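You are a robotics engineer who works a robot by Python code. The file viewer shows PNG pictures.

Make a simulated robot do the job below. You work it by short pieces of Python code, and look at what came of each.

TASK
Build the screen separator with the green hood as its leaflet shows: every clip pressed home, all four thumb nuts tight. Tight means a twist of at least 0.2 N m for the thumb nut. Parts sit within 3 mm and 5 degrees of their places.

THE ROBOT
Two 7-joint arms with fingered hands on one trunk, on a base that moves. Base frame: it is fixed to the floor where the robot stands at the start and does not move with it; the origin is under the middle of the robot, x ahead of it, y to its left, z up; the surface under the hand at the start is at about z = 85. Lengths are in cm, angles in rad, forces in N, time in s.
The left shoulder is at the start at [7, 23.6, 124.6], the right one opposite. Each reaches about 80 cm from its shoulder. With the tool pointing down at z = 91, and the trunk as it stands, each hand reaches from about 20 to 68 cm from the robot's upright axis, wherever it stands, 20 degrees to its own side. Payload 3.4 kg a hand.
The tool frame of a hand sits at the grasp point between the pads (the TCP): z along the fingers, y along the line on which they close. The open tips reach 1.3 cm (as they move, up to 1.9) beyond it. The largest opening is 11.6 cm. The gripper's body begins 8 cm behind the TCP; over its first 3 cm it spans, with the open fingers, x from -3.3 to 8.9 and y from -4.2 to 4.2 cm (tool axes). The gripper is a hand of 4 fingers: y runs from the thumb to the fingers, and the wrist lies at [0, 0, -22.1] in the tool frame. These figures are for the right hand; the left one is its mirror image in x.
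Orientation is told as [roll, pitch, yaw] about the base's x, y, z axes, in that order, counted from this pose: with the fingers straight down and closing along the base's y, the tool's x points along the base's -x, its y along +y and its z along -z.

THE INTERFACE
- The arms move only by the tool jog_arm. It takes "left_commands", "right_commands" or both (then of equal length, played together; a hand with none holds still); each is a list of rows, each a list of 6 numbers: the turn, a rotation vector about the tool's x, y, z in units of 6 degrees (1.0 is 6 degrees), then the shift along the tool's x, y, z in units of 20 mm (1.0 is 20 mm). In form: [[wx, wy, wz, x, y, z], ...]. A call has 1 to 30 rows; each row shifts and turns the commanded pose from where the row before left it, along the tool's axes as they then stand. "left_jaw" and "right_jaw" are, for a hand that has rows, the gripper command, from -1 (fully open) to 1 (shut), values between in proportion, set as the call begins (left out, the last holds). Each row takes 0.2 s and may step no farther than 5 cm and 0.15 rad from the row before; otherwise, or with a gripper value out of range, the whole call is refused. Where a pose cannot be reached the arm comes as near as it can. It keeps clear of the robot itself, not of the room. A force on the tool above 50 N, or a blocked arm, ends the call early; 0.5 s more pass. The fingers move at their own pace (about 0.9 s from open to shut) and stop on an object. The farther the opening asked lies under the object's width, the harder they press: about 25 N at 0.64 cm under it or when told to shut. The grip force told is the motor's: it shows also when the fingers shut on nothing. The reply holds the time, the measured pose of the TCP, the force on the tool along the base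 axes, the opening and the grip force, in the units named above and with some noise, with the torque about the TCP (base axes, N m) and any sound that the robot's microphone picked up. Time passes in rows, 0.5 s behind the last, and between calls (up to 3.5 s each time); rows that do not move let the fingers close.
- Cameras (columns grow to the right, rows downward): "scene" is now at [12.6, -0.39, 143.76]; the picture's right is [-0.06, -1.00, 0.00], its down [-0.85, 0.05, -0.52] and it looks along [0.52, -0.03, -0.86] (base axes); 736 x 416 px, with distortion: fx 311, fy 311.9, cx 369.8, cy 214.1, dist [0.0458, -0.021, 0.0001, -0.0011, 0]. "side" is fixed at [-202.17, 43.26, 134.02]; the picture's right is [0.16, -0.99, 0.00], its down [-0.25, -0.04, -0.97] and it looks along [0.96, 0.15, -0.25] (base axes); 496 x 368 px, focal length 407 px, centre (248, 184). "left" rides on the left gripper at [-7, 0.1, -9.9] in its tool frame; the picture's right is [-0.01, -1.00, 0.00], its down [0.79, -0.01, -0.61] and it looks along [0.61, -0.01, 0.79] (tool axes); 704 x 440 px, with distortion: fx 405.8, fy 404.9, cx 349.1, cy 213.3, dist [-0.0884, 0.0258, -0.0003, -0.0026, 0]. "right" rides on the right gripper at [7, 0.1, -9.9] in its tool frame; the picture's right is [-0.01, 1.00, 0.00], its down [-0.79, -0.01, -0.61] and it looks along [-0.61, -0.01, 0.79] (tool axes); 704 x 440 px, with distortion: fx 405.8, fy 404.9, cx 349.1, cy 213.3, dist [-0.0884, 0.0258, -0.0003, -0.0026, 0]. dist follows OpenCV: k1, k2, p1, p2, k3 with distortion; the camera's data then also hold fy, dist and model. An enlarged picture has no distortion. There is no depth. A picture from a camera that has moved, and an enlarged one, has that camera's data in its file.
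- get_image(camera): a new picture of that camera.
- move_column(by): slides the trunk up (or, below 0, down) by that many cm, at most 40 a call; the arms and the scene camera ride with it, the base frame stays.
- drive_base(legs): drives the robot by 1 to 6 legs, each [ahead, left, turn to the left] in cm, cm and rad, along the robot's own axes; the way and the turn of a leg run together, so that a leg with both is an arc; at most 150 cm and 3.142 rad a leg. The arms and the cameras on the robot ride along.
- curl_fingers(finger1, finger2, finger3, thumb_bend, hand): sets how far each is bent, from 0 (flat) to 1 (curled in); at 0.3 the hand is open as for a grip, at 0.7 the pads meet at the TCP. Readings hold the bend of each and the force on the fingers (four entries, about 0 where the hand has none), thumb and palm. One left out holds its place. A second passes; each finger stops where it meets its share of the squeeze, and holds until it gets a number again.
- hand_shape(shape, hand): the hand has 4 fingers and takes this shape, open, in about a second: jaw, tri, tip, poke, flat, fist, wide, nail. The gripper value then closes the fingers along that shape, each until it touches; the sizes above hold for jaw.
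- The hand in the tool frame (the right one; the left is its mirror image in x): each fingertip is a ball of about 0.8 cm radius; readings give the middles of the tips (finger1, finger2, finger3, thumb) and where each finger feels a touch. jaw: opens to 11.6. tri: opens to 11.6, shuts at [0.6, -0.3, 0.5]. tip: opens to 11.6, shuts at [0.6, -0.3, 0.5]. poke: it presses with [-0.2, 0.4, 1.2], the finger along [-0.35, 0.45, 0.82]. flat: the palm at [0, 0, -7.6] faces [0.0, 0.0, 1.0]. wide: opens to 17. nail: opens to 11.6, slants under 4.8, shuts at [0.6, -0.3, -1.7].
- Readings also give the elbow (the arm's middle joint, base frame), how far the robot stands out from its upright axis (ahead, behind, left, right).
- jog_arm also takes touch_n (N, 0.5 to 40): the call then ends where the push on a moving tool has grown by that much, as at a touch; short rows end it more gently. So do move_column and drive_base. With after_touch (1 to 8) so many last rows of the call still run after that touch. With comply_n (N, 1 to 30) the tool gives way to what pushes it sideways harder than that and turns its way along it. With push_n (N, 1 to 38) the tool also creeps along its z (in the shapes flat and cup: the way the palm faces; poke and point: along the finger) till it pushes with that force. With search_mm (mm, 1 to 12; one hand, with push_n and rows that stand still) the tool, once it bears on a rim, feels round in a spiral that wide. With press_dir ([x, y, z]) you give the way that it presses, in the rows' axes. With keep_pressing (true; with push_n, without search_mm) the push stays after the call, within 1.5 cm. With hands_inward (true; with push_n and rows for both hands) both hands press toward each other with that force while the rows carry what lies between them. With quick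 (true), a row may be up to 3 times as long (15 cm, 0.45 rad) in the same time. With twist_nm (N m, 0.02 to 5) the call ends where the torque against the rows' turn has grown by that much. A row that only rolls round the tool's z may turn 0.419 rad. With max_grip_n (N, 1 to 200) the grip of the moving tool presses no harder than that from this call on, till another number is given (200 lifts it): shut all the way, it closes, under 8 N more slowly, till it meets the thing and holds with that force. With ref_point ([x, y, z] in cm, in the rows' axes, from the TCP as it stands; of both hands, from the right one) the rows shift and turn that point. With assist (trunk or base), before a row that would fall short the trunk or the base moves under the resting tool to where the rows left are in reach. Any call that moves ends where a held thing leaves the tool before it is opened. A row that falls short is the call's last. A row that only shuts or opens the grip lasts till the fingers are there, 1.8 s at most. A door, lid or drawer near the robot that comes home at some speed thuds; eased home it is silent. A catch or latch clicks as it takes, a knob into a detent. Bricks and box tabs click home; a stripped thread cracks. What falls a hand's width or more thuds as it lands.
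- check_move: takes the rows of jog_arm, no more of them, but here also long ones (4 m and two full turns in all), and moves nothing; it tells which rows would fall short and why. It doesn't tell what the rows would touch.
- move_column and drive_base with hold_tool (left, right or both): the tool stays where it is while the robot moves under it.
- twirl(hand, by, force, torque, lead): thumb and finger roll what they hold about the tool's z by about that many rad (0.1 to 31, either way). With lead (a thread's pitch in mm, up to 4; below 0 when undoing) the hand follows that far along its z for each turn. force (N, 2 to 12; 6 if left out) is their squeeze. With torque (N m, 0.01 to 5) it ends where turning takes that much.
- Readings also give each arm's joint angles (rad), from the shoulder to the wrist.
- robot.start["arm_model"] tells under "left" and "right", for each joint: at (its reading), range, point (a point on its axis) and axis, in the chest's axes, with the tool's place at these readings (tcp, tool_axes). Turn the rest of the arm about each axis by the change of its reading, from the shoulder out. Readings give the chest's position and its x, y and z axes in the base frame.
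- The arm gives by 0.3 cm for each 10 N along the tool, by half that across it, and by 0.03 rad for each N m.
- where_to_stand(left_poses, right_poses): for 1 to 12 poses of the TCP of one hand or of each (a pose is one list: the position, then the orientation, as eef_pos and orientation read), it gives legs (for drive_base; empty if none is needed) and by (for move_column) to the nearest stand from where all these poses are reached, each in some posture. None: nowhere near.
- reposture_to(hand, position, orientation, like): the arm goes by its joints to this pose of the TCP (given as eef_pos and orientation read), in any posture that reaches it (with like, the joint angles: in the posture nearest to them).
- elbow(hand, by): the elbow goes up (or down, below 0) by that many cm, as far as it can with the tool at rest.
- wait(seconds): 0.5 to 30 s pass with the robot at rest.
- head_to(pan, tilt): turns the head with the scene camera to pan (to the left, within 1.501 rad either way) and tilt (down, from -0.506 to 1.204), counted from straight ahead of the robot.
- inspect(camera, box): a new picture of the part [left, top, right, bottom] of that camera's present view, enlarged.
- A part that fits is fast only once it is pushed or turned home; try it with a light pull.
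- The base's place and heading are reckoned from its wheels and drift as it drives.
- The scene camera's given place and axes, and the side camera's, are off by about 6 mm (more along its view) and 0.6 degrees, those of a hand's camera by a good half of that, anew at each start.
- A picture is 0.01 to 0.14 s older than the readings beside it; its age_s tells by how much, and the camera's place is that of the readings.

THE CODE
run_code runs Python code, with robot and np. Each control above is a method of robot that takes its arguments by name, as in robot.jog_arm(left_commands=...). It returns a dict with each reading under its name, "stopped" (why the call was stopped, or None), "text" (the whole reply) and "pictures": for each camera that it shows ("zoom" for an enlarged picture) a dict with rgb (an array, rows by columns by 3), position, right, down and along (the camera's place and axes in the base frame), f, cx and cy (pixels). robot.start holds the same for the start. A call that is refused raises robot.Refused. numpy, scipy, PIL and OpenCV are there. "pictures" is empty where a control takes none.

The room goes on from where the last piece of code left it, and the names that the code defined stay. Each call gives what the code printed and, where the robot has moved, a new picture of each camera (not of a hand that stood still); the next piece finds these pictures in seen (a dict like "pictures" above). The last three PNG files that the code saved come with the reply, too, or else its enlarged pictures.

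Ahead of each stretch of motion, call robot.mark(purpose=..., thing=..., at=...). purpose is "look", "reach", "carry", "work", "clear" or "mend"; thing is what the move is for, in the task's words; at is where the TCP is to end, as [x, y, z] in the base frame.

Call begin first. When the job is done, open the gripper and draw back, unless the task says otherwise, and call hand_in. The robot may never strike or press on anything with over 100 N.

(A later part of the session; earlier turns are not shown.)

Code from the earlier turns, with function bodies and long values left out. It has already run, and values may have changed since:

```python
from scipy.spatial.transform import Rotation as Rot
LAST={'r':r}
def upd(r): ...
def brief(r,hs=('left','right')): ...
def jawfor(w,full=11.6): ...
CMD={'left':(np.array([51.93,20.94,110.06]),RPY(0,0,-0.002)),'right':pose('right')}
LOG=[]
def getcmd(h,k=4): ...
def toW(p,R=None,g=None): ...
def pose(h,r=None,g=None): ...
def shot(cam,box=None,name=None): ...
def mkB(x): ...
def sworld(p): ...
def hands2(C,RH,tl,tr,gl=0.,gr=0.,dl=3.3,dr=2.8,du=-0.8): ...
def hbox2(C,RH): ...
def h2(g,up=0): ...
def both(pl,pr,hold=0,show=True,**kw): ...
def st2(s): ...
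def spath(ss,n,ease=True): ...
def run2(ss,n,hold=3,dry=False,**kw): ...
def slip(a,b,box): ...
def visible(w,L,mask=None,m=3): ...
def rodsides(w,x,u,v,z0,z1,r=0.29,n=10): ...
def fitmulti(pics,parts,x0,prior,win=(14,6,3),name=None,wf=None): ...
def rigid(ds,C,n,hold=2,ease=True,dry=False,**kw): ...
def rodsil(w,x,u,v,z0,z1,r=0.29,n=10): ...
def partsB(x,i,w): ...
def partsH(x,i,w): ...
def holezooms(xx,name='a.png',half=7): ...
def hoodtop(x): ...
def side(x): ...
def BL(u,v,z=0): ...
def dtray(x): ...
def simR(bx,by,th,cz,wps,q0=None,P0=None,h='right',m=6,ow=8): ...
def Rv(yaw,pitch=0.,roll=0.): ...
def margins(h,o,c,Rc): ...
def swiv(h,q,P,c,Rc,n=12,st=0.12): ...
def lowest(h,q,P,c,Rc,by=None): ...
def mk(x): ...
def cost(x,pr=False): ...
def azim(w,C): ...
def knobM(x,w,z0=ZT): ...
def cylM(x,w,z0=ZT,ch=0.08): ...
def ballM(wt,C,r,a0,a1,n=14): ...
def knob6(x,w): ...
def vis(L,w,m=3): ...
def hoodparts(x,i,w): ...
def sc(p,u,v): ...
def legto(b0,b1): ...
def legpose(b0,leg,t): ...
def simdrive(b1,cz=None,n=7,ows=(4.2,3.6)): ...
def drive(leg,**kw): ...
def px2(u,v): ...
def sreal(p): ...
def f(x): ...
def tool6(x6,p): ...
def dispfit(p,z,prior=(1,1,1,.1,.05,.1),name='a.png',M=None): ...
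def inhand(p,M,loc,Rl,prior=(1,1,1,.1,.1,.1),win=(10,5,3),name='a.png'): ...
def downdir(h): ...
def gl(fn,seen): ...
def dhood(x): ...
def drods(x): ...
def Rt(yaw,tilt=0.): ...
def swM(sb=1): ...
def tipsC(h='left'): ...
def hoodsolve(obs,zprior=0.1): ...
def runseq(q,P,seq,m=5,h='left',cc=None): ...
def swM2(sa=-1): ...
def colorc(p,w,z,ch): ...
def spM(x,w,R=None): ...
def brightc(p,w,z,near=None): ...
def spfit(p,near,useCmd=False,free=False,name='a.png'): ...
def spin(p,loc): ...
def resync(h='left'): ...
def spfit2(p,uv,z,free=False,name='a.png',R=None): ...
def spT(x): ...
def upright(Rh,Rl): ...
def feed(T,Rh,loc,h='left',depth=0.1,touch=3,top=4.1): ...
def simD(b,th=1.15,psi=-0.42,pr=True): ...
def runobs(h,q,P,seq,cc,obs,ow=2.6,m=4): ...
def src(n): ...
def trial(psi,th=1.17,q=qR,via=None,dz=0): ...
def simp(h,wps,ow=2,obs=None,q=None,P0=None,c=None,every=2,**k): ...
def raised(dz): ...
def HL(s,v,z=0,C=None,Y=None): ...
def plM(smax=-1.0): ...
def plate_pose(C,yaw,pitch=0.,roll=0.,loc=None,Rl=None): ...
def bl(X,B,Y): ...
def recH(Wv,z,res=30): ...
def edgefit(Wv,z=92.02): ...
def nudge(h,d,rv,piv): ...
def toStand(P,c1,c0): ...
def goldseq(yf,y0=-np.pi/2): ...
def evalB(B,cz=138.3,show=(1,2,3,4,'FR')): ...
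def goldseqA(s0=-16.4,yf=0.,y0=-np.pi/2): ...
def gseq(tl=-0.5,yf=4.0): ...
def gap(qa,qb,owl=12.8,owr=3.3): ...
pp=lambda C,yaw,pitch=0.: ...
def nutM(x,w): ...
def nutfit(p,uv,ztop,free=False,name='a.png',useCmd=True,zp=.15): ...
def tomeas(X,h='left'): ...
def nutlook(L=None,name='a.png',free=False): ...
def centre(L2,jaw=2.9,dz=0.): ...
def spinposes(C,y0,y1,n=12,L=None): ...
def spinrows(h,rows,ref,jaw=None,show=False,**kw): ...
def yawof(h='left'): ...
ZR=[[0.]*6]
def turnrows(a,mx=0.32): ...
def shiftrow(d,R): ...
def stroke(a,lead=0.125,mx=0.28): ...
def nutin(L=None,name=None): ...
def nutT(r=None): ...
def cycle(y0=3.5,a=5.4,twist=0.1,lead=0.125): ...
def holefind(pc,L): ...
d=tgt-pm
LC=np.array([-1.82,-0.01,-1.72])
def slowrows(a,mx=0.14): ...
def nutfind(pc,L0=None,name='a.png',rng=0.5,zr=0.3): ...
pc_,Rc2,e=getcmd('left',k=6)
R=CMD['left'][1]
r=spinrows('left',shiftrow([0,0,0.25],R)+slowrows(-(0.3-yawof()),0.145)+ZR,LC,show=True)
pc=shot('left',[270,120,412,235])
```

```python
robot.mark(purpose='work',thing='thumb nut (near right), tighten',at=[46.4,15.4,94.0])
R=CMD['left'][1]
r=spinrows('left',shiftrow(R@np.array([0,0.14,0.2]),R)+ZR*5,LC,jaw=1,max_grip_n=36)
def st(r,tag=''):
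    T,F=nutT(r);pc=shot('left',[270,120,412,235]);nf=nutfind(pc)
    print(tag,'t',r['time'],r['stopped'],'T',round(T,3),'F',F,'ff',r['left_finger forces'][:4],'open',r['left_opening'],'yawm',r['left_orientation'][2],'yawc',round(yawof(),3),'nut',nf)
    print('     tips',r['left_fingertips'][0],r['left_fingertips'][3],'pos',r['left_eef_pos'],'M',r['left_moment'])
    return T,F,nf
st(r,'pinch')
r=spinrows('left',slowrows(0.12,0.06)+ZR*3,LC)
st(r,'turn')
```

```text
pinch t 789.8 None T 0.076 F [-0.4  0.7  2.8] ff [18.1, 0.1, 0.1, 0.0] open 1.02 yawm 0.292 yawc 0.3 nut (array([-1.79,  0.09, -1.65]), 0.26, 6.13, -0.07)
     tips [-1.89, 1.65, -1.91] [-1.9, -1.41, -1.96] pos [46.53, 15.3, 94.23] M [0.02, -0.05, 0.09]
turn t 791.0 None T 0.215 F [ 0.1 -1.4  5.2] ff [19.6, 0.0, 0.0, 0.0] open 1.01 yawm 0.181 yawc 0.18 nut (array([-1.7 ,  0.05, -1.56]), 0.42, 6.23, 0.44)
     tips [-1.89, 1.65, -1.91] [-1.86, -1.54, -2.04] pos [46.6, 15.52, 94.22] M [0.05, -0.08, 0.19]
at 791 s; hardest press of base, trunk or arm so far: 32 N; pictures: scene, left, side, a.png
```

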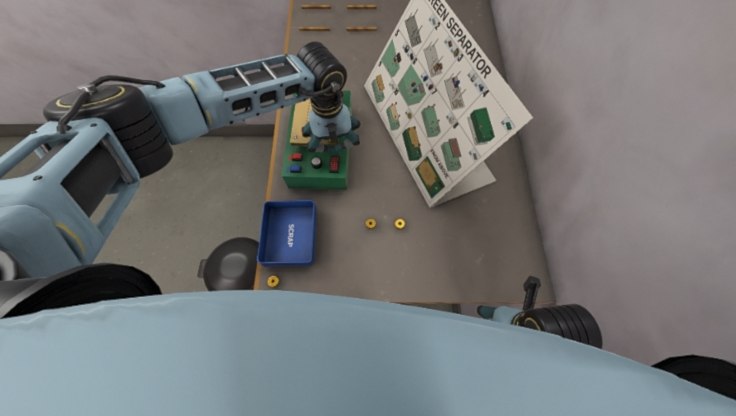

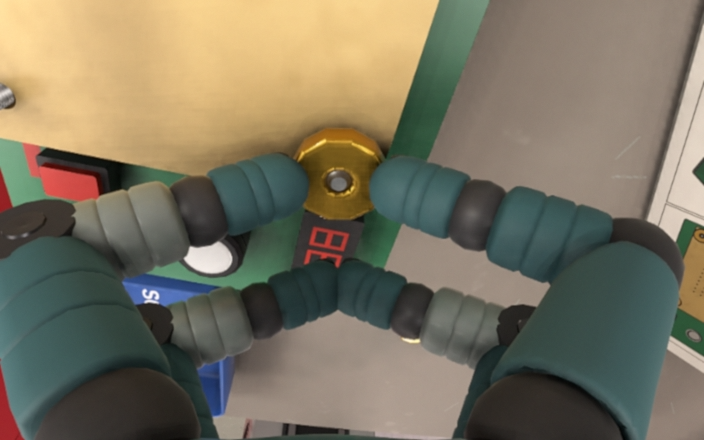

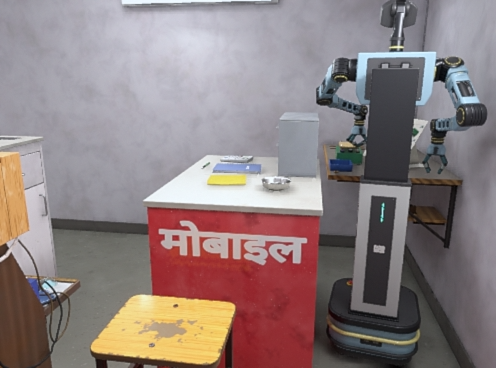

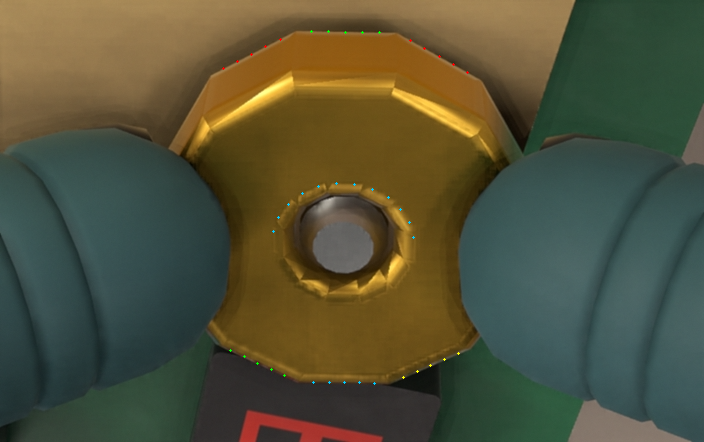

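```python
def st(r,tag=''):
    T,F=nutT(r);pc=shot('left',[270,120,412,235]);nf=nutfind(pc)
    print(tag,'t',r['time'],r['stopped'],'T',round(T,3),'F',F,'ff',r['left_finger forces'],'open',r['left_opening'],'yawm',r['left_orientation'][2],'yawc',round(yawof(),3),'nut',nf)
    print('     tips',r['left_fingertips'][0],r['left_fingertips'][3],'pos',r['left_eef_pos'],'M',r['left_moment'])
    return T,F,nf
r=spinrows('left',slowrows(0.07,0.04)+ZR*3,LC)
st(r,'turn');print(r['text'])
```

```text
turn t 792.1 None T 0.204 F [1.1 1.  2.7] ff [19.5, 0.0, 0.1, 0.0, 21.9, 0.0] open 0.98 yawm 0.109 yawc 0.11 nut (array([-1.67,  0.06, -1.52]), 0.47, 6.22, 0.43)
     tips [-1.89, 1.65, -1.91] [-1.88, -1.37, -1.99] pos [46.65, 15.55, 94.16] M [-0.04, 0.03, 0.22]
time: 792.1
left_eef_pos: [46.65, 15.55, 94.16]
left_orientation: [0.001, -0.004, 0.109]
left_force: [1.1, 1.0, 2.7]
left_mean force: [1.32, -0.46, 3.26]
left_moment: [-0.04, 0.03, 0.22]
left_opening: 0.98
left_gripper_force: 25.0
left_shape: nail
left_bend: [0.71, 0.76, 0.78, 0.48]
left_finger forces: [19.5, 0.0, 0.1, 0.0, 21.9, 0.0]
left_fingertips: [[-1.89, 1.65, -1.91], [1.96, 0.68, -1.79], [1.93, -0.43, -1.8], [-1.88, -1.37, -1.99]]
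left_touch: [[-1.6, 1.2, -1.16], -, -, [-1.8, -1.2, -1.36]]
left_joint angles: [1.04, 0.501, -1.445, 1.25, -1.981, 1.299, -0.522]
left_elbow: [26.84, 37.42, 125.42]
right_eef_pos: [6.13, -17.25, 90.66]
right_orientation: [0.003, 0.05, 2.775]
right_force: [-0.9, -0.6, -0.3]
right_mean force: [0.2, -0.09, -0.03]
right_moment: [-0.02, -0.01, 0.01]
right_opening: 3.27
right_gripper_force: 0.0
right_shape: jaw
right_bend: [0.59, 0.58, 0.59, 0.59]
right_finger forces: [0.0, 0.1, 0.0, 0.0, 0.0, 0.0]
right_fingertips: [[2.01, 2.38, 0.49], [-1.92, 2.52, 0.56], [-1.94, -2.54, 0.4], [1.84, -2.41, 0.51]]
right_joint angles: [-0.935, 0.267, -0.11, 2.381, 0.042, -1.377, 2.051]
right_elbow: [-24.4, -19.83, 120.01]
left joints allow a turn about the tool's z of: [2.443, -3.84]
trunk travel left (down, up): [-88.8, 5.2]
robot x, y, heading: [-6.85, 8.19, -0.161]
stands out: [61.2, 26.3, 41.2, 36.4]
chest position: [-6.93, 8.26, 138.07]
chest axes: [[0.9869, -0.1614, -0.0013], [0.1614, 0.9869, 0.0001], [0.0012, -0.0003, 1.0]]
head pan, tilt: [0.148, 1.18]
hardest press of base, trunk or arm so far: 32 N
stops so far: 4
at 792 s; hardest press of base, trunk or arm so far: 32 N; pictures: scene, left, side, a.png
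```

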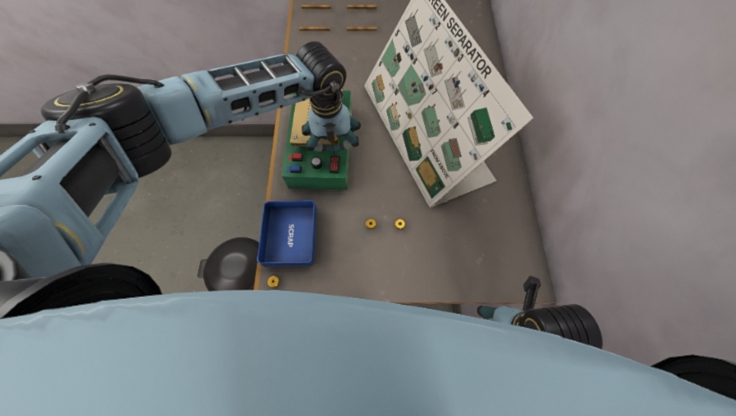

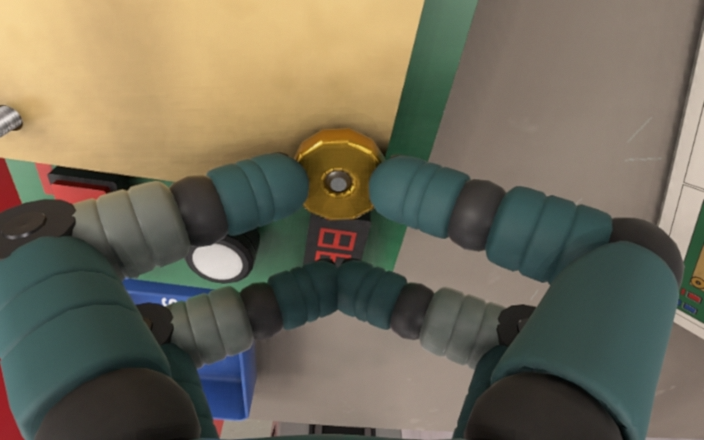

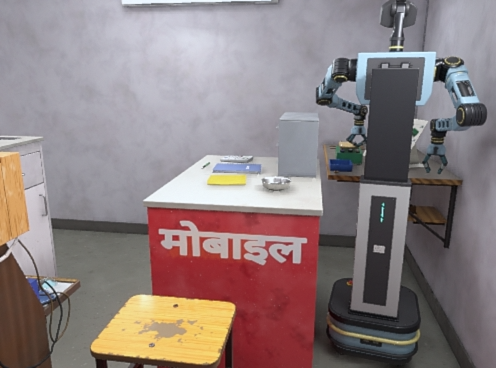

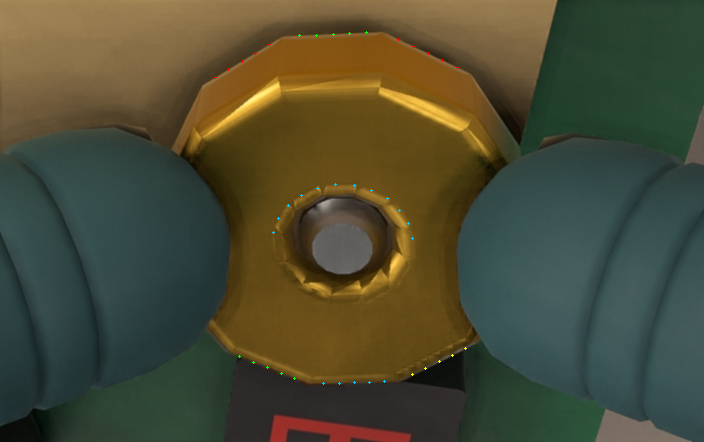

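```python
seen_=set()
for i,p in enumerate(LOG):
    r=p.get('r')
    if not r or id(r) in seen_: continue
    seen_.add(id(r))
    for h in('left','right'):
        ff=r.get(h+'_finger forces')
        if ff is not None and max(ff)>5:
            print(i,r['time'],h,r.get(h+'_shape'),'open',r[h+'_opening'],'grip',r[h+'_gripper_force'],ff,'tips',r[h+'_fingertips'][0],r[h+'_fingertips'][3],r.get(h+'_touch'))
print(set((h,p['r'].get(h+'_shape')) for p in LOG if p.get('r') for h in('left','right')))
```

```text
], None]
253 461.7 left fingers open 3.07 grip 6.1 [0.1, 5.9, 6.5, 0.0, 0.0, 0.0] tips [-1.9, 2.31, 0.36] [-1.84, -2.29, 0.47] [None, [1.79, 1.03, 0.42], [1.92, -0.83, 0.4], None]
256 471.9 left fingers open 1.2 grip 17.8 [11.4, 5.9, 5.9, 0.1, 12.0, 0.0] tips [-1.88, 2.01, 0.63] [-1.92, -0.69, 0.43] [[-1.86, 1.47, 0.59], [1.95, 0.77, 0.4], [1.87, -0.77, 0.38], [-1.81, -0.19, 0.45]]
257 477.5 left fingers open 1.19 grip 16.8 [11.2, 5.7, 5.7, 0.0, 11.2, 0.1] tips [-1.85, 2.1, 0.57] [-1.95, -0.55, 0.52] [[-1.93, 1.5, 0.65], [1.92, 0.87, 0.35], [1.94, -0.77, 0.44], [-1.79, -0.14, 0.55]]
259 479.6 left fingers open 1.19 grip 17.1 [11.5, 5.7, 5.8, 0.0, 11.4, 0.0] tips [-1.85, 2.1, 0.57] [-1.77, -0.64, 0.42] [[-1.88, 1.63, 0.59], [1.95, 0.78, 0.42], [1.82, -0.82, 0.39], [-1.81, -0.04, 0.44]]
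262 481.1 left fingers open 1.19 grip 16.8 [11.3, 5.6, 5.7, 0.0, 11.3, 0.0] tips [-1.85, 2.1, 0.57] [-1.9, -0.58, 0.54] [[-1.83, 1.65, 0.58], [1.85, 0.83, 0.43], [1.93, -0.79, 0.42], [-1.78, -0.07, 0.49]]
263 483.9 left fingers open 1.19 grip 17.3 [11.5, 5.7, 5.6, 0.0, 11.2, 0.0] tips [-1.85, 2.1, 0.57] [-1.9, -0.58, 0.54] [[-1.91, 1.58, 0.55], [1.94, 0.78, 0.35], [1.88, -0.78, 0.39], [-1.89, -0.06, 0.56]]
264 486.9 left fingers open 4.05 grip 6.3 [0.0, 5.7, 5.7, 0.0, 0.0, 0.1] tips [-1.94, 2.95, 0.62] [-1.84, -2.48, 0.53] [None, [1.93, 0.82, 0.41], [1.93, -0.84, 0.4], None]
265 489.1 left fingers open 4.05 grip 6.2 [0.0, 6.6, 6.4, 0.0, 0.1, 0.0] tips [-1.94, 2.95, 0.62] [-1.84, -2.48, 0.53] [None, [1.92, 0.82, 0.41], [2.04, -0.8, 0.34], None]
266 493.2 left fingers open 4.05 grip 6.8 [0.0, 6.7, 6.2, 0.0, 0.0, 0.0] tips [-1.94, 2.95, 0.62] [-1.84, -2.48, 0.53] [None, [1.96, 0.75, 0.47], [1.89, -0.77, 0.38], None]
270 505.1 left tip open 0.83 grip 10.8 [9.6, 0.0, 0.0, 0.0, 9.7, 0.0] tips [-1.81, 1.38, 0.44] [-1.91, -1.32, 0.39] [[-1.9, 0.91, 0.4], None, None, [-1.91, -0.72, 0.34]]
271 508.6 left tip open 0.79 grip 10.4 [9.1, 0.1, 0.1, 0.0, 9.1, 0.1] tips [-1.81, 1.38, 0.44] [-1.91, -1.4, 0.38] [[-1.92, 0.76, 0.44], None, None, [-1.99, -0.83, 0.41]]
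272 512.6 left tip open 0.79 grip 10.0 [9.1, 0.0, 0.0, 0.0, 10.6, 0.0] tips [-1.92, 1.29, 0.42] [-1.87, -1.35, 0.44] [[-1.84, 0.76, 0.37], None, None, [-1.91, -0.9, 0.55]]
282 527.7 right jaw open 0.22 grip 10.1 [0.0, 9.5, 9.5, 0.1, 0.0, 0.1] tips [1.88, 0.53, 0.49] [1.91, -0.53, 0.4] [None, [-1.87, 0.87, 0.55], [-1.93, -0.91, 0.4], None]
283 533.4 right jaw open 0.22 grip 9.7 [0.0, 9.6, 9.5, 0.0, 0.1, 0.0] tips [1.88, 0.53, 0.49] [1.91, -0.53, 0.4] [None, [-1.84, 0.83, 0.37], [-1.89, -0.94, 0.39], None]
288 534.8 right jaw open 0.22 grip 10.1 [0.0, 9.5, 9.9, 0.1, 0.0, 0.1] tips [1.88, 0.53, 0.49] [1.91, -0.53, 0.4] [None, [-1.93, 0.77, 0.39], [-1.88, -0.86, 0.5], None]
292 538.4 right jaw open 0.23 grip 10.2 [0.1, 10.2, 9.5, 0.0, 0.0, 0.0] tips [1.88, 0.53, 0.49] [1.91, -0.53, 0.4] [None, [-1.9, 0.84, 0.37], [-1.88, -0.89, 0.43], None]
300 566.7 left wide open 10.86 grip 20.2 [16.7, 17.3, 15.7, 0.0, 18.1, 0.0] tips [-1.91, 6.22, 0.43] [-1.95, -6.15, 0.55] [[-1.88, 5.54, 0.04], [1.83, 5.52, 0.29], [1.93, -5.58, 0.3], [-1.98, -5.59, 0.0]]
301 568.4 left wide open 10.85 grip 19.5 [18.9, 19.0, 18.1, 0.1, 19.9, 0.0] tips [-1.91, 6.22, 0.43] [-1.87, -6.08, 0.49] [[-1.9, 5.62, 0.09], [1.96, 5.57, 0.28], [1.85, -5.71, 0.33], [-1.89, -5.68, 0.14]]
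302 574.1 left wide open 10.87 grip 20.3 [18.6, 18.8, 17.3, 0.0, 20.2, 0.0] tips [-1.88, 6.1, 0.52] [-1.87, -6.08, 0.49] [[-1.89, 5.56, 0.16], [1.89, 5.58, 0.31], [1.9, -5.57, 0.29], [-1.89, -5.6, 0.21]]
307 575.4 left wide open 10.87 grip 20.1 [18.7, 18.5, 17.1, 0.1, 20.2, 0.1] tips [-1.88, 6.1, 0.52] [-1.87, -6.08, 0.49] [[-1.91, 5.54, 0.19], [1.87, 5.59, 0.29], [1.87, -5.7, 0.3], [-1.91, -5.56, 0.2]]
308 577.9 left wide open 10.87 grip 20.1 [18.6, 18.6, 17.1, 0.0, 20.5, 0.0] tips [-1.88, 6.1, 0.52] [-1.87, -6.08, 0.49] [[-1.86, 5.59, 0.21], [1.86, 5.66, 0.3], [1.84, -5.6, 0.33], [-1.95, -5.56, 0.16]]
309 580.5 left wide open 10.62 grip 20.0 [17.9, 18.4, 17.5, 0.0, 18.9, 0.0] tips [-1.87, 5.81, 0.61] [-1.94, -5.85, 0.67] [[-1.99, 5.61, 0.32], [1.91, 5.6, 0.49], [1.94, -5.59, 0.38], [-1.87, -5.62, 0.44]]
324 639.3 left wide open 10.61 grip 21.8 [21.2, 20.1, 20.0, 0.0, 22.7, 0.1] tips [-1.94, 6.22, 0.47] [-1.93, -5.98, 0.46] [[-1.95, 5.7, 0.17], [1.92, 5.74, 0.37], [1.92, -5.58, 0.35], [-1.89, -5.6, 0.42]]
325 641.2 left wide open 10.61 grip 21.7 [21.2, 20.7, 20.2, 0.0, 21.8, 0.0] tips [-1.94, 6.22, 0.47] [-1.93, -5.98, 0.46] [[-1.92, 5.69, 0.41], [1.91, 5.76, 0.41], [1.91, -5.5, 0.34], [-1.89, -5.54, 0.35]]
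326 642.2 left wide open 10.61 grip 22.3 [21.2, 20.7, 20.0, 0.0, 21.8, 0.0] tips [-1.94, 6.22, 0.47] [-1.93, -5.98, 0.46] [[-1.97, 5.63, 0.37], [1.88, 5.71, 0.44], [1.91, -5.52, 0.35], [-1.87, -5.53, 0.35]]
327 648.2 left wide open 10.61 grip 21.8 [21.8, 19.7, 19.9, 0.0, 21.7, 0.0] tips [-1.86, 6.14, 0.42] [-1.93, -5.98, 0.46] [[-1.98, 5.69, 0.48], [1.87, 5.53, 0.52], [1.92, -5.62, 0.54], [-1.84, -5.54, 0.54]]
331 651.1 left wide open 10.61 grip 21.6 [22.0, 19.9, 19.9, 0.0, 22.0, 0.0] tips [-1.86, 6.14, 0.42] [-1.93, -5.98, 0.46] [[-1.86, 5.69, 0.51], [1.93, 5.63, 0.47], [1.94, -5.61, 0.5], [-1.87, -5.53, 0.55]]
333 653.2 left wide open 10.61 grip 22.0 [22.1, 20.1, 19.8, 0.0, 22.1, 0.1] tips [-1.86, 6.14, 0.42] [-1.93, -5.98, 0.46] [[-1.92, 5.7, 0.51], [1.86, 5.61, 0.58], [1.88, -5.68, 0.49], [-1.84, -5.51, 0.48]]
335 654.6 left wide open 10.45 grip 22.3 [20.5, 18.7, 17.1, 0.1, 18.2, 0.1] tips [-1.92, 5.79, 0.45] [-1.88, -5.74, 0.69] [[-1.89, 5.63, 0.5], [1.87, 5.64, 0.51], [1.91, -5.56, 0.45], [-1.96, -5.6, 0.58]]
346 672.9 left nail open 1.32 grip 10.4 [7.6, 0.0, 0.1, 0.1, 8.0, 0.1] tips [-2.03, 1.84, -1.81] [-1.93, -1.76, -1.77] [[-1.83, 1.19, -1.88], None, None, [-1.8, -1.21, -1.84]]
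351 676.4 left nail open 1.29 grip 10.3 [6.3, 0.0, 0.0, 0.0, 9.2, 0.1] tips [-1.87, 1.67, -1.84] [-1.93, -1.76, -1.77] [[-1.83, 1.1, -1.82], None, None, [-1.87, -1.15, -1.8]]
357 723.5 left nail open 1.64 grip 8.1 [7.4, 0.0, 0.0, 0.1, 8.3, 0.0] tips [-1.95, 1.66, -1.78] [-1.9, -1.73, -1.73] [[-1.78, 1.19, -1.77], None, None, [-1.8, -1.1, -1.69]]
359 734.2 left nail open 1.65 grip 9.5 [8.5, 0.0, 0.0, 0.0, 8.4, 0.0] tips [-1.95, 1.77, -1.79] [-1.91, -1.77, -1.77] [[-1.92, 1.21, -1.77], None, None, [-1.77, -1.05, -1.7]]
361 744.3 left nail open 1.7 grip 10.9 [11.4, 0.0, 0.1, 0.0, 12.5, 0.0] tips [-1.91, 1.67, -1.91] [-1.86, -1.71, -1.78] [[-1.92, 1.16, -1.75], None, None, [-1.66, -1.27, -1.61]]
363 752.1 left nail open 1.51 grip 11.3 [8.3, 0.0, 0.0, 0.1, 3.6, 0.0] tips [-1.92, 1.19, -2.1] [-1.9, -1.48, -2.02] [[-2.19, 0.79, -1.91], None, None, [-2.3, -1.01, -2.0]]
368 762.7 left nail open 1.51 grip 4.1 [4.5, 0.1, 0.0, 0.0, 7.2, 0.0] tips [-1.89, 1.61, -1.66] [-1.88, -1.5, -1.7] [[-1.89, 1.24, -1.74], None, None, [-1.81, -1.19, -1.74]]
370 768.3 left nail open 1.26 grip 22.1 [14.4, 0.0, 0.0, 0.1, 13.7, 0.0] tips [-1.91, 1.67, -1.88] [-1.89, -1.73, -1.84] [[-1.95, 1.25, -1.9], None, None, [-1.72, -1.15, -1.84]]
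371 773.8 left nail open 1.15 grip 24.9 [22.7, 0.0, 0.1, 0.1, 19.9, 0.0] tips [-1.91, 1.67, -1.88] [-1.94, -1.71, -1.77] [[-1.99, 1.18, -1.85], None, None, [-1.83, -1.16, -1.77]]
372 781.0 left nail open 0.87 grip 25.4 [12.2, 0.0, 0.0, 0.0, 21.9, 0.0] tips [-1.88, 1.08, -2.13] [-1.83, -1.37, -1.9] [[-1.43, 0.84, -1.27], None, None, [-1.4, -1.06, -1.1]]
377 789.8 left nail open 1.02 grip 24.2 [18.1, 0.1, 0.1, 0.0, 20.1, 0.1] tips [-1.89, 1.65, -1.91] [-1.9, -1.41, -1.96] [[-1.93, 1.3, -1.38], None, None, [-1.7, -1.08, -1.5]]
378 791.0 left nail open 1.01 grip 25.1 [19.6, 0.0, 0.0, 0.0, 21.0, 0.0] tips [-1.89, 1.65, -1.91] [-1.86, -1.54, -2.04] [[-1.71, 1.32, -1.21], None, None, [-1.7, -1.18, -1.38]]
379 792.1 left nail open 0.98 grip 25.0 [19.5, 0.0, 0.1, 0.0, 21.9, 0.0] tips [-1.89, 1.65, -1.91] [-1.88, -1.37, -1.99] [[-1.6, 1.2, -1.16], None, None, [-1.8, -1.2, -1.36]]
{('left', 'tip'), ('left', 'jaw'), ('right', 'fingers'), ('left', 'fingers'), ('left', 'wide'), ('left', 'nail'), ('right', 'jaw')}
at 792 s; hardest press of base, trunk or arm so far: 32 N; pictures: none, as the robot has not moved
```

```python
seen_=set()
for i,p in enumerate(LOG):
    r=p.get('r')
    if not r or id(r) in seen_: continue
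    seen_.add(id(r))
    if r.get('left_shape') in('tip',) or (r.get('left_shape')=='fingers'):
        print(i,r['time'],r['left_shape'],'open',r['left_opening'],r['left_bend'],r['left_fingertips'],r['left_finger forces'])
for i in (344,345,346,357,370,371,372,373,374,375,376):
    r=LOG[i]['r'];print(i,r['time'],r['left_shape'],r['left_eef_pos'],'open',r['left_opening'],r['left_bend'],r['left_fingertips'],np.round(nutT(r)[0],3),r['left_force'],r['left_moment'])
```

```text
gers open 3.36 [0.59, 0.69, 0.69, 0.59] [[-1.8, 2.45, 0.48], [1.93, 0.87, 0.56], [1.88, -0.93, 0.54], [-1.87, -2.44, 0.52]] [0.1, 0.0, 0.1, 0.0, 0.1, 0.0]
246 450.0 tip open 2.99 [0.6, 0.6, 0.6, 0.6] [[-1.9, 2.31, 0.36], [1.86, 2.34, 0.34], [1.87, -2.27, 0.51], [-1.84, -2.29, 0.47]] [0.1, 0.0, 0.0, 0.0, 0.1, 0.0]
247 451.7 tip open 2.99 [0.6, 0.6, 0.6, 0.6] [[-1.9, 2.31, 0.36], [1.86, 2.34, 0.34], [1.87, -2.27, 0.51], [-1.84, -2.29, 0.47]] [0.0, 0.0, 0.0, 0.0, 0.0, 0.0]
248 452.6 fingers open 3.07 [0.6, 0.66, 0.66, 0.6] [[-1.9, 2.31, 0.36], [1.88, 1.45, 0.36], [1.93, -1.43, 0.41], [-1.84, -2.29, 0.47]] [0.1, 5.6, 5.6, 0.1, 0.0, 0.1]
249 457.6 fingers open 3.07 [0.6, 0.66, 0.66, 0.6] [[-1.9, 2.31, 0.36], [1.88, 1.45, 0.36], [1.93, -1.43, 0.41], [-1.84, -2.29, 0.47]] [0.0, 5.7, 5.7, 0.0, 0.1, 0.0]
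253 461.7 fingers open 3.07 [0.6, 0.66, 0.66, 0.6] [[-1.9, 2.31, 0.36], [1.88, 1.45, 0.36], [1.93, -1.43, 0.41], [-1.84, -2.29, 0.47]] [0.1, 5.9, 6.5, 0.0, 0.0, 0.0]
254 468.4 tip open 2.36 [0.61, 0.65, 0.66, 0.6] [[-1.91, 2.07, 0.43], [1.88, 1.66, 0.53], [1.97, -1.36, 0.43], [-1.96, -2.2, 0.49]] [0.1, 1.3, 1.2, 0.1, 0.1, 0.0]
255 470.2 tip open 2.4 [0.61, 0.65, 0.65, 0.6] [[-1.91, 2.07, 0.43], [1.84, 1.56, 0.33], [1.84, -1.56, 0.43], [-1.96, -2.2, 0.49]] [0.0, 1.2, 1.1, 0.0, 0.1, 0.0]
256 471.9 fingers open 1.2 [0.61, 0.66, 0.66, 0.7] [[-1.88, 2.01, 0.63], [1.94, 1.35, 0.4], [1.92, -1.46, 0.44], [-1.92, -0.69, 0.43]] [11.4, 5.9, 5.9, 0.1, 12.0, 0.0]
257 477.5 fingers open 1.19 [0.61, 0.66, 0.66, 0.7] [[-1.85, 2.1, 0.57], [1.94, 1.35, 0.4], [1.92, -1.46, 0.44], [-1.95, -0.55, 0.52]] [11.2, 5.7, 5.7, 0.0, 11.2, 0.1]
259 479.6 fingers open 1.19 [0.61, 0.66, 0.66, 0.7] [[-1.85, 2.1, 0.57], [1.94, 1.35, 0.4], [1.92, -1.46, 0.44], [-1.77, -0.64, 0.42]] [11.5, 5.7, 5.8, 0.0, 11.4, 0.0]
262 481.1 fingers open 1.19 [0.61, 0.66, 0.66, 0.7] [[-1.85, 2.1, 0.57], [1.94, 1.35, 0.4], [1.92, -1.46, 0.44], [-1.9, -0.58, 0.54]] [11.3, 5.6, 5.7, 0.0, 11.3, 0.0]
263 483.9 fingers open 1.19 [0.61, 0.66, 0.66, 0.7] [[-1.85, 2.1, 0.57], [1.94, 1.35, 0.4], [1.92, -1.46, 0.44], [-1.9, -0.58, 0.54]] [11.5, 5.7, 5.6, 0.0, 11.2, 0.0]
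264 486.9 fingers open 4.05 [0.54, 0.66, 0.66, 0.58] [[-1.94, 2.95, 0.62], [1.94, 1.35, 0.4], [1.92, -1.46, 0.44], [-1.84, -2.48, 0.53]] [0.0, 5.7, 5.7, 0.0, 0.0, 0.1]
265 489.1 fingers open 4.05 [0.54, 0.66, 0.66, 0.58] [[-1.94, 2.95, 0.62], [1.94, 1.35, 0.4], [1.92, -1.46, 0.44], [-1.84, -2.48, 0.53]] [0.0, 6.6, 6.4, 0.0, 0.1, 0.0]
266 493.2 fingers open 4.05 [0.54, 0.66, 0.66, 0.58] [[-1.94, 2.95, 0.62], [1.94, 1.35, 0.4], [1.92, -1.46, 0.44], [-1.84, -2.48, 0.53]] [0.0, 6.7, 6.2, 0.0, 0.0, 0.0]
267 499.8 fingers open 4.25 [0.54, 0.56, 0.56, 0.57] [[-1.94, 3.07, 0.44], [1.92, 2.87, 0.37], [1.88, -2.89, 0.47], [-1.97, -2.73, 0.47]] [0.1, 0.0, 0.0, 0.0, 0.0, 0.1]
269 502.2 tip open 2.49 [0.61, 0.62, 0.61, 0.61] [[-1.89, 2.0, 0.53], [1.99, 2.1, 0.44], [1.88, -2.07, 0.59], [-1.93, -1.97, 0.53]] [0.0, 0.0, 0.0, 0.1, 0.0, 0.1]
270 505.1 tip open 0.83 [0.66, 0.71, 0.72, 0.66] [[-1.81, 1.38, 0.44], [1.88, 0.64, 0.42], [1.9, -0.36, 0.38], [-1.91, -1.32, 0.39]] [9.6, 0.0, 0.0, 0.0, 9.7, 0.0]
271 508.6 tip open 0.79 [0.66, 0.71, 0.72, 0.66] [[-1.81, 1.38, 0.44], [1.88, 0.64, 0.42], [1.9, -0.36, 0.38], [-1.91, -1.4, 0.38]] [9.1, 0.1, 0.1, 0.0, 9.1, 0.1]
272 512.6 tip open 0.79 [0.67, 0.71, 0.72, 0.66] [[-1.92, 1.29, 0.42], [1.88, 0.64, 0.42], [1.9, -0.36, 0.38], [-1.87, -1.35, 0.44]] [9.1, 0.0, 0.0, 0.0, 10.6, 0.0]
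273 516.7 fingers open 3.02 [0.6, 0.71, 0.72, 0.6] [[-1.85, 2.3, 0.45], [1.88, 0.64, 0.42], [1.9, -0.36, 0.38], [-1.89, -2.24, 0.52]] [0.0, 0.0, 0.0, 0.0, 0.0, 0.1]
274 518.7 fingers open 3.02 [0.6, 0.71, 0.72, 0.6] [[-1.85, 2.3, 0.45], [1.88, 0.64, 0.42], [1.9, -0.36, 0.38], [-1.89, -2.24, 0.52]] [0.0, 0.0, 0.1, 0.0, 0.0, 0.1]
276 521.8 fingers open 3.02 [0.6, 0.71, 0.72, 0.6] [[-1.85, 2.3, 0.45], [1.88, 0.64, 0.42], [1.9, -0.36, 0.38], [-1.89, -2.24, 0.52]] [0.1, 0.0, 0.0, 0.1, 0.0, 0.1]
279 524.1 fingers open 3.02 [0.6, 0.71, 0.72, 0.6] [[-1.85, 2.3, 0.45], [1.88, 0.64, 0.42], [1.9, -0.36, 0.38], [-1.89, -2.24, 0.52]] [0.0, 0.1, 0.0, 0.0, 0.0, 0.0]
281 525.9 fingers open 3.02 [0.6, 0.71, 0.72, 0.6] [[-1.85, 2.3, 0.45], [1.88, 0.64, 0.42], [1.9, -0.36, 0.38], [-1.89, -2.24, 0.52]] [0.1, 0.1, 0.0, 0.0, 0.0, 0.0]
282 527.7 fingers open 3.02 [0.6, 0.71, 0.72, 0.6] [[-1.85, 2.3, 0.45], [1.88, 0.64, 0.42], [1.9, -0.36, 0.38], [-1.89, -2.24, 0.52]] [0.0, 0.0, 0.1, 0.0, 0.0, 0.0]
283 533.4 fingers open 3.02 [0.6, 0.71, 0.72, 0.6] [[-1.85, 2.3, 0.45], [1.88, 0.64, 0.42], [1.9, -0.36, 0.38], [-1.89, -2.24, 0.52]] [0.1, 0.0, 0.1, 0.0, 0.1, 0.0]
288 534.8 fingers open 3.02 [0.6, 0.71, 0.72, 0.6] [[-1.85, 2.3, 0.45], [1.88, 0.64, 0.42], [1.9, -0.36, 0.38], [-1.89, -2.24, 0.52]] [0.0, 0.0, 0.0, 0.0, 0.1, 0.0]
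292 538.4 fingers open 3.02 [0.6, 0.71, 0.72, 0.6] [[-1.85, 2.3, 0.45], [1.88, 0.64, 0.42], [1.9, -0.36, 0.38], [-1.89, -2.24, 0.52]] [0.0, 0.0, 0.1, 0.0, 0.0, 0.0]
293 539.8 fingers open 3.02 [0.6, 0.71, 0.72, 0.6] [[-1.85, 2.3, 0.45], [1.88, 0.64, 0.42], [1.9, -0.36, 0.38], [-1.89, -2.24, 0.52]] [0.0, 0.0, 0.0, 0.0, 0.0, 0.0]
294 549.2 tip open 1.62 [0.65, 0.64, 0.65, 0.65] [[-1.96, 1.63, 0.42], [1.82, 1.58, 0.44], [1.89, -1.61, 0.55], [-1.85, -1.55, 0.52]] [0.1, 0.0, 0.0, 0.2, 0.1, 0.0]
295 557.1 tip open 1.61 [0.65, 0.65, 0.65, 0.65] [[-1.96, 1.63, 0.42], [1.99, 1.59, 0.41], [1.91, -1.56, 0.49], [-1.85, -1.55, 0.52]] [0.1, 0.3, 2.4, 0.0, 0.0, 0.0]
296 560.0 tip open 1.65 [0.65, 0.65, 0.64, 0.65] [[-1.96, 1.63, 0.42], [2.0, 1.59, 0.4], [1.93, -1.55, 0.54], [-1.85, -1.55, 0.52]] [0.0, 0.9, 3.1, 0.0, 0.0, 0.0]
322 634.1 fingers open 12.33 [0.27, 0.31, 0.34, 0.21] [[-1.92, 6.91, 0.41], [1.92, 6.44, 0.42], [1.94, -6.11, 0.35], [-1.93, -6.94, 0.43]] [0.0, 3.9, 4.5, 0.0, 0.0, 0.0]
344 666.4 nail [15.18, 20.25, 84.19] open 3.51 [0.61, 0.61, 0.61, 0.48] [[-1.92, 2.46, -1.66], [1.9, 2.46, -1.7], [1.85, -2.43, -1.63], [-1.91, -2.53, -1.65]] -0.024 [0.3, 0.2, 0.9] [0.01, -0.03, -0.02]
345 668.5 nail [15.2, 20.25, 84.17] open 1.44 [0.68, 0.76, 0.76, 0.48] [[-1.96, 1.72, -1.7], [1.84, 0.79, -1.94], [1.95, -0.7, -1.99], [-1.93, -1.76, -1.77]] 0.03 [-0.2, 0.0, -0.2] [0.03, 0.0, 0.03]
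346 672.9 nail [45.75, 15.09, 95.9] open 1.32 [0.69, 0.77, 0.77, 0.48] [[-2.03, 1.84, -1.81], [1.94, 0.54, -1.87], [1.9, -0.59, -1.94], [-1.93, -1.76, -1.77]] 0.003 [-1.0, 0.4, 0.1] [0.02, 0.0, 0.01]
357 723.5 nail [49.08, 16.82, 94.09] open 1.64 [0.69, 0.74, 0.74, 0.48] [[-1.95, 1.66, -1.78], [1.97, 1.06, -1.98], [1.92, -1.03, -2.0], [-1.9, -1.73, -1.73]] 0.02 [-1.0, 0.5, 1.1] [-0.08, 0.02, 0.0]
370 768.3 nail [46.39, 15.17, 93.9] open 1.26 [0.69, 0.77, 0.77, 0.48] [[-1.91, 1.67, -1.88], [1.84, 0.54, -1.93], [1.87, -0.5, -1.88], [-1.89, -1.73, -1.84]] 0.11 [0.2, -0.5, -0.2] [-0.01, -0.02, 0.1]
371 773.8 nail [46.42, 16.16, 93.87] open 1.15 [0.7, 0.77, 0.77, 0.48] [[-1.91, 1.67, -1.88], [1.84, 0.54, -1.93], [1.87, -0.5, -1.88], [-1.94, -1.71, -1.77]] 0.042 [-1.4, 2.9, -0.5] [-0.06, 0.06, 0.09]
372 781.0 nail [48.63, 16.5, 94.15] open 0.87 [0.74, 0.77, 0.77, 0.48] [[-1.88, 1.08, -2.13], [1.84, 0.54, -1.93], [1.87, -0.5, -1.88], [-1.83, -1.37, -1.9]] 0.155 [-9.0, -13.7, 0.0] [0.18, -0.1, 0.1]
373 783.4 nail [48.68, 16.27, 94.17] open 3.43 [0.61, 0.62, 0.62, 0.48] [[-1.86, 2.47, -1.71], [1.92, 2.46, -1.73], [1.87, -2.48, -1.66], [-1.9, -2.48, -1.62]] -0.003 [0.2, 0.0, -0.8] [-0.03, 0.01, 0.0]
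374 787.3 nail [46.51, 15.25, 94.26] open 3.45 [0.61, 0.62, 0.62, 0.48] [[-1.86, 2.47, -1.71], [1.92, 2.46, -1.73], [1.87, -2.48, -1.66], [-1.9, -2.48, -1.62]] -0.002 [-0.3, 0.6, -0.5] [-0.02, 0.0, 0.01]
375 787.3 nail [46.51, 15.25, 94.26] open 3.45 [0.61, 0.62, 0.62, 0.48] [[-1.86, 2.47, -1.71], [1.92, 2.46, -1.73], [1.87, -2.48, -1.66], [-1.9, -2.48, -1.62]] -0.002 [-0.3, 0.6, -0.5] [-0.02, 0.0, 0.01]
376 787.3 nail [46.51, 15.25, 94.26] open 3.45 [0.61, 0.62, 0.62, 0.48] [[-1.86, 2.47, -1.71], [1.92, 2.46, -1.73], [1.87, -2.48, -1.66], [-1.9, -2.48, -1.62]] -0.002 [-0.3, 0.6, -0.5] [-0.02, 0.0, 0.01]
at 792 s; hardest press of base, trunk or arm so far: 32 N; pictures: none, as the robot has not moved
```

```python
robot.mark(purpose='work',thing='thumb nut (near right), grip anew with the pads',at=[46.5,15.4,96.1])
R=CMD['left'][1]
r=spinrows('left',ZR*2+shiftrow([0,0,0.9],R)+shiftrow([0,0,1.2],R)+shiftrow([0,0,0.8],R),LC,jaw=jawfor(3.4))
brief(r,('left',))
r=upd(robot.hand_shape(shape='tip',hand='left'));brief(r,('left',));print(r['left_fingertips'])
LC[:]=[-1.88,0.0,0.35]
pm,Rm=pose('left');print(pm,CMD['left'][0])
NB=[278,70,420,185]
pc=shot('left',NB);print(nutfind(pc,L0=[-1.8,0.05,pm[2]-95.7]))
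```

```text
t 794.5 stopped: None | base [-6.85, 8.18, -0.161] chest z 138.07
  left pos [46.29, 15.83, 96.83] ori [0.002, -0.004, 0.103] F [-0.3, 0.4, 0.2] M [0.03, -0.02, -0.01] open 3.4 grip 0.1
    q [1.075, 0.541, -1.431, 1.33, -1.962, 1.354, -0.503] elbow [27.17, 38.55, 126.55] ff [0.0, 0.0, 0.1, 0.0, 0.0, 0.0]
  >> left joints allow a turn about the tool's z of: [2.443, -3.84]
  >> hardest press of base, trunk or arm so far: 32 N
  >> stops so far: 4
t 795.4 stopped: None | base [-6.85, 8.18, -0.161] chest z 138.07
  left pos [46.28, 15.82, 96.83] ori [0.002, -0.002, 0.103] F [-0.6, -0.7, -0.3] M [-0.03, -0.01, 0.03] open 11.36 grip 0.1
    q [1.075, 0.539, -1.431, 1.33, -1.962, 1.356, -0.504] elbow [27.14, 38.16, 126.37] ff [0.0, 0.1, 0.1, 0.0, 0.0, 0.1]
  >> hardest press of base, trunk or arm so far: 32 N
  >> stops so far: 4
[[-1.95, 6.6, 0.56], [1.86, 6.47, 0.48], [2.0, -6.49, 0.5], [-1.87, -6.37, 0.47]]
[45.93 15.72 96.83] [46.07 15.6  96.89]
(array([-1.8 , -0.03,  1.05]), 0.3, 6.15, 0.45)
at 795 s; hardest press of base, trunk or arm so far: 32 N; pictures: scene, left, side, a.png
```

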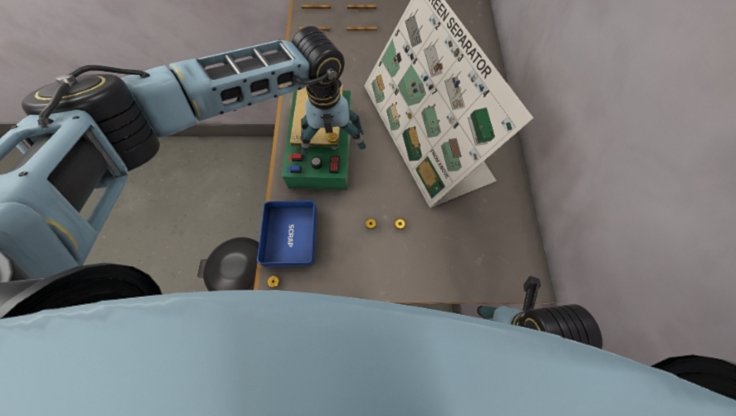

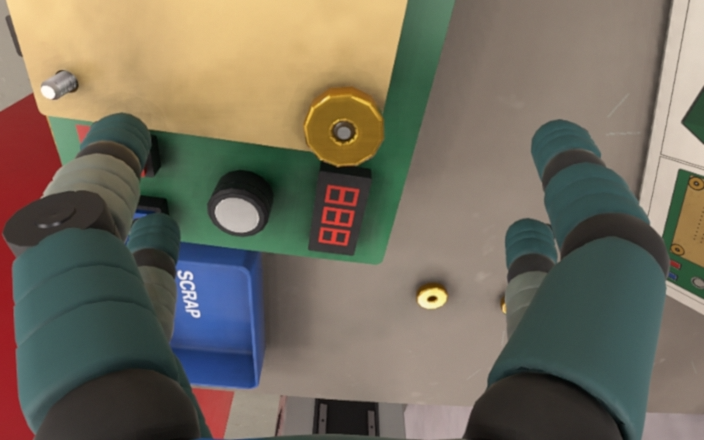

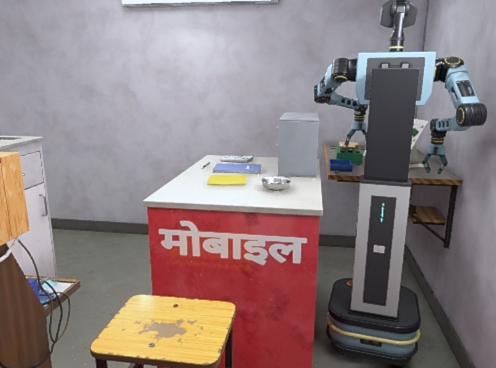

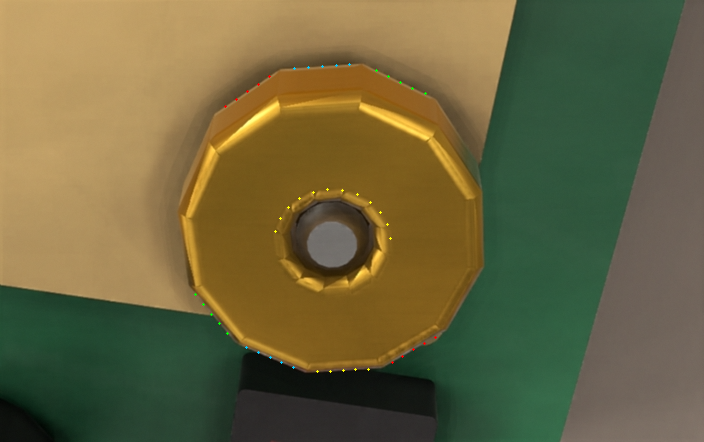

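```python
LC[:]=[-1.85,0.0,0.33]
R=CMD['left'][1]
rows=ZR+turnrows(-0.8,0.25)
r=spinrows('left',rows,LC,jaw=jawfor(3.3))
pc=shot('left',NB);nf=nutfind(pc,L0=[-1.8,0,1.05]);print(nf,yawof(),r['left_fingertips'])
d=nf[0]-LC;R=CMD['left'][1];assert abs(d[2]-0.72)<0.25 and np.abs(d[:2]).max()<0.4
r=spinrows('left',shiftrow(R@d/2,R)*2+ZR,LC)
pc=shot('left',NB);nf=nutfind(pc);print(nf,r['left_finger forces'],r['left_eef_pos'],r['left_force'])
```

```text
Traceback (most recent call last):
  File "code439", line 4, in <module>
    r=spinrows('left',rows,LC,jaw=jawfor(3.3))
  File "code416", line 3, in spinrows
    r=jog(h,rows,jaw,show,ref_point=[float(v) for v in ref],**kw)
  File "code14", line 47, in jog
    r=upd(robot.jog_arm(**a,**kw))
          ~~~~~~~~~~~~~^^^^^^^^^^
Refused: row 3 steps farther than a row can; nothing moved
at 795 s; hardest press of base, trunk or arm so far: 32 N; pictures: scene, side
```

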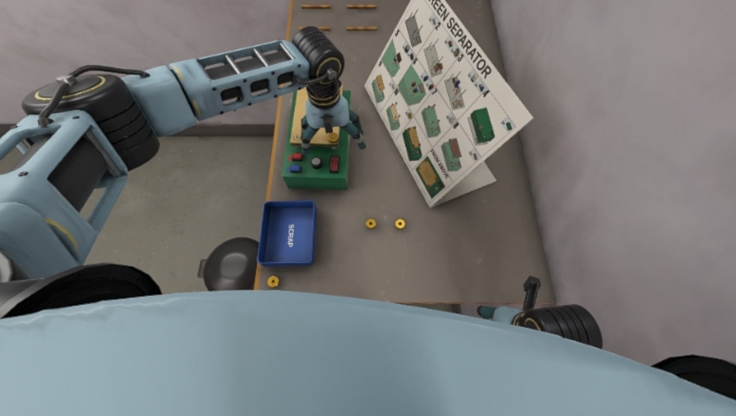

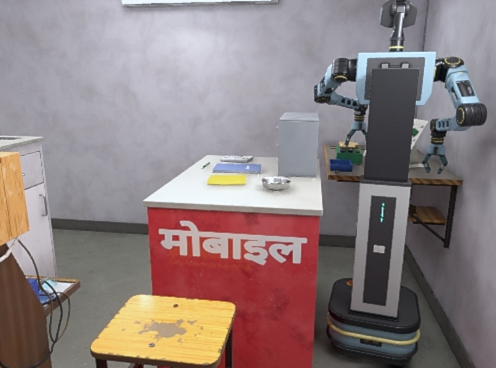

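```python
r=spinrows('left',turnrows(-0.8,0.14),LC,jaw=jawfor(3.3))
pc=shot('left',NB);nf=nutfind(pc,L0=[-1.8,0,1.05]);print(nf,yawof(),r['left_fingertips'])
d=nf[0]-LC;R=CMD['left'][1];assert abs(d[2]-0.72)<0.25 and np.abs(d[:2]).max()<0.4
r=spinrows('left',shiftrow(R@d/2,R)*2+ZR,LC)
pc=shot('left',NB);nf=nutfind(pc);print(nf,r['left_finger forces'],r['left_eef_pos'],r['left_force'])
```

```text
(array([-1.73, -0.1 ,  1.01]), 0.25, 5.58, 0.45) 0.9100000000000003 [[-1.91, 2.44, 0.48], [1.85, 2.42, 0.44], [1.9, -2.44, 0.48], [-1.92, -2.43, 0.51]]
(array([-1.82,  0.1 ,  0.43]), 0.2, 5.45, 0.45) [0.1, 0.0, 0.1, 0.0, 0.0, 0.0] [47.12, 14.47, 96.14] [-0.6, -0.1, 0.4]
at 798 s; hardest press of base, trunk or arm so far: 32 N; pictures: scene, left, side, a.png
```

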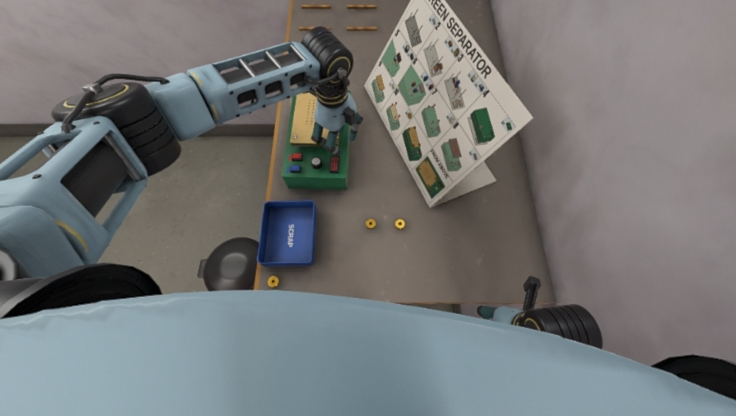

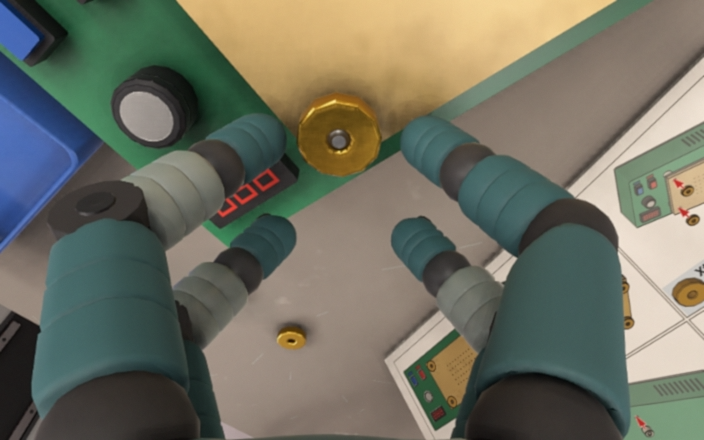

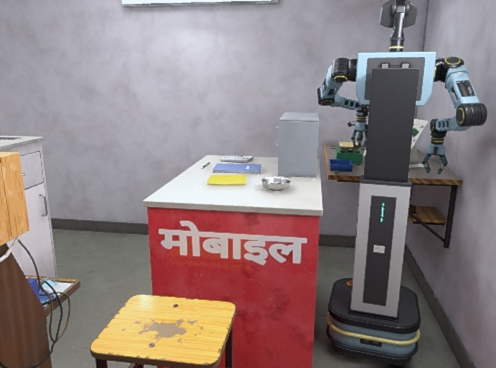

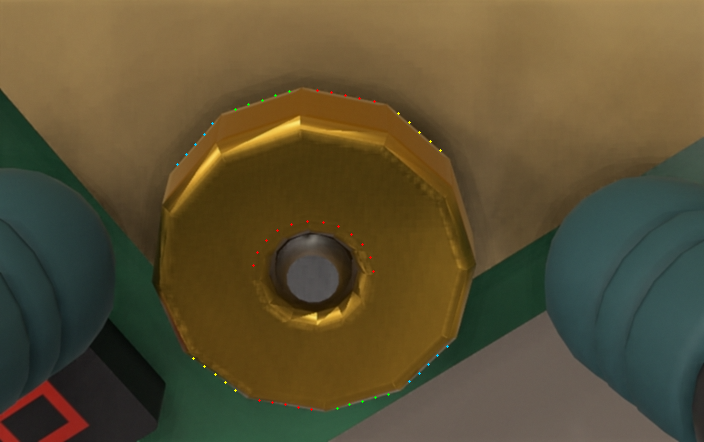

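```python
robot.mark(purpose='work',thing='thumb nut (near right), tighten',at=[47.1,14.5,95.9])
def st(r,tag=''):
    T,F=nutT(r);pc=shot('left',NB);nf=nutfind(pc)
    print(tag,'t',r['time'],r['stopped'],'T',round(T,3),'F',F,'ff',r['left_finger forces'],'open',r['left_opening'],'yawm',r['left_orientation'][2],'yawc',round(yawof(),3),'nut',nf)
    print('     tips',r['left_fingertips'][0],r['left_fingertips'][3],'touch',r.get('left_touch'),'pos',r['left_eef_pos'],'M',r['left_moment'])
    return T,F,nf
R=CMD['left'][1]
r=spinrows('left',shiftrow(R@np.array([0.0,0.08,0.2]),R)+ZR*5,LC,jaw=1,max_grip_n=36)
st(r,'pinch')
r=spinrows('left',slowrows(0.12,0.06)+ZR*3,LC)
st(r,'turn')
```

```text
pinch t 800.2 None T -0.041 F [ 0.2 -0.5 -0.5] ff [22.1, 0.1, 0.0, 0.1, 22.4, 0.1] open 1.07 yawm 0.897 yawc 0.91 nut (array([-1.83, -0.04,  0.29]), 0.43, 5.34, 0.05)
     tips [-1.92, 1.32, 0.43] [-1.81, -1.32, 0.34] touch [[-1.76, 1.17, 0.4], None, None, [-1.82, -1.11, 0.25]] pos [47.07, 14.43, 96.1] M [-0.02, 0.02, -0.05]
turn t 801.5 None T -0.105 F [-1.   1.7 13. ] ff [45.1, 0.1, 0.0, 0.0, 36.3, 0.0] open 0.96 yawm 0.779 yawc 0.79 nut (array([-1.87, -0.06,  0.84]), 0.35, 4.92, 0.09)
     tips [-1.82, 1.01, 0.33] [-1.88, -1.13, 0.22] touch [[-1.69, 1.08, 1.15], None, None, [-2.12, -1.22, 1.09]] pos [46.94, 14.49, 96.72] M [0.23, -0.12, -0.07]
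at 802 s; hardest press of base, trunk or arm so far: 32 N; pictures: scene, left, side, a.png
```

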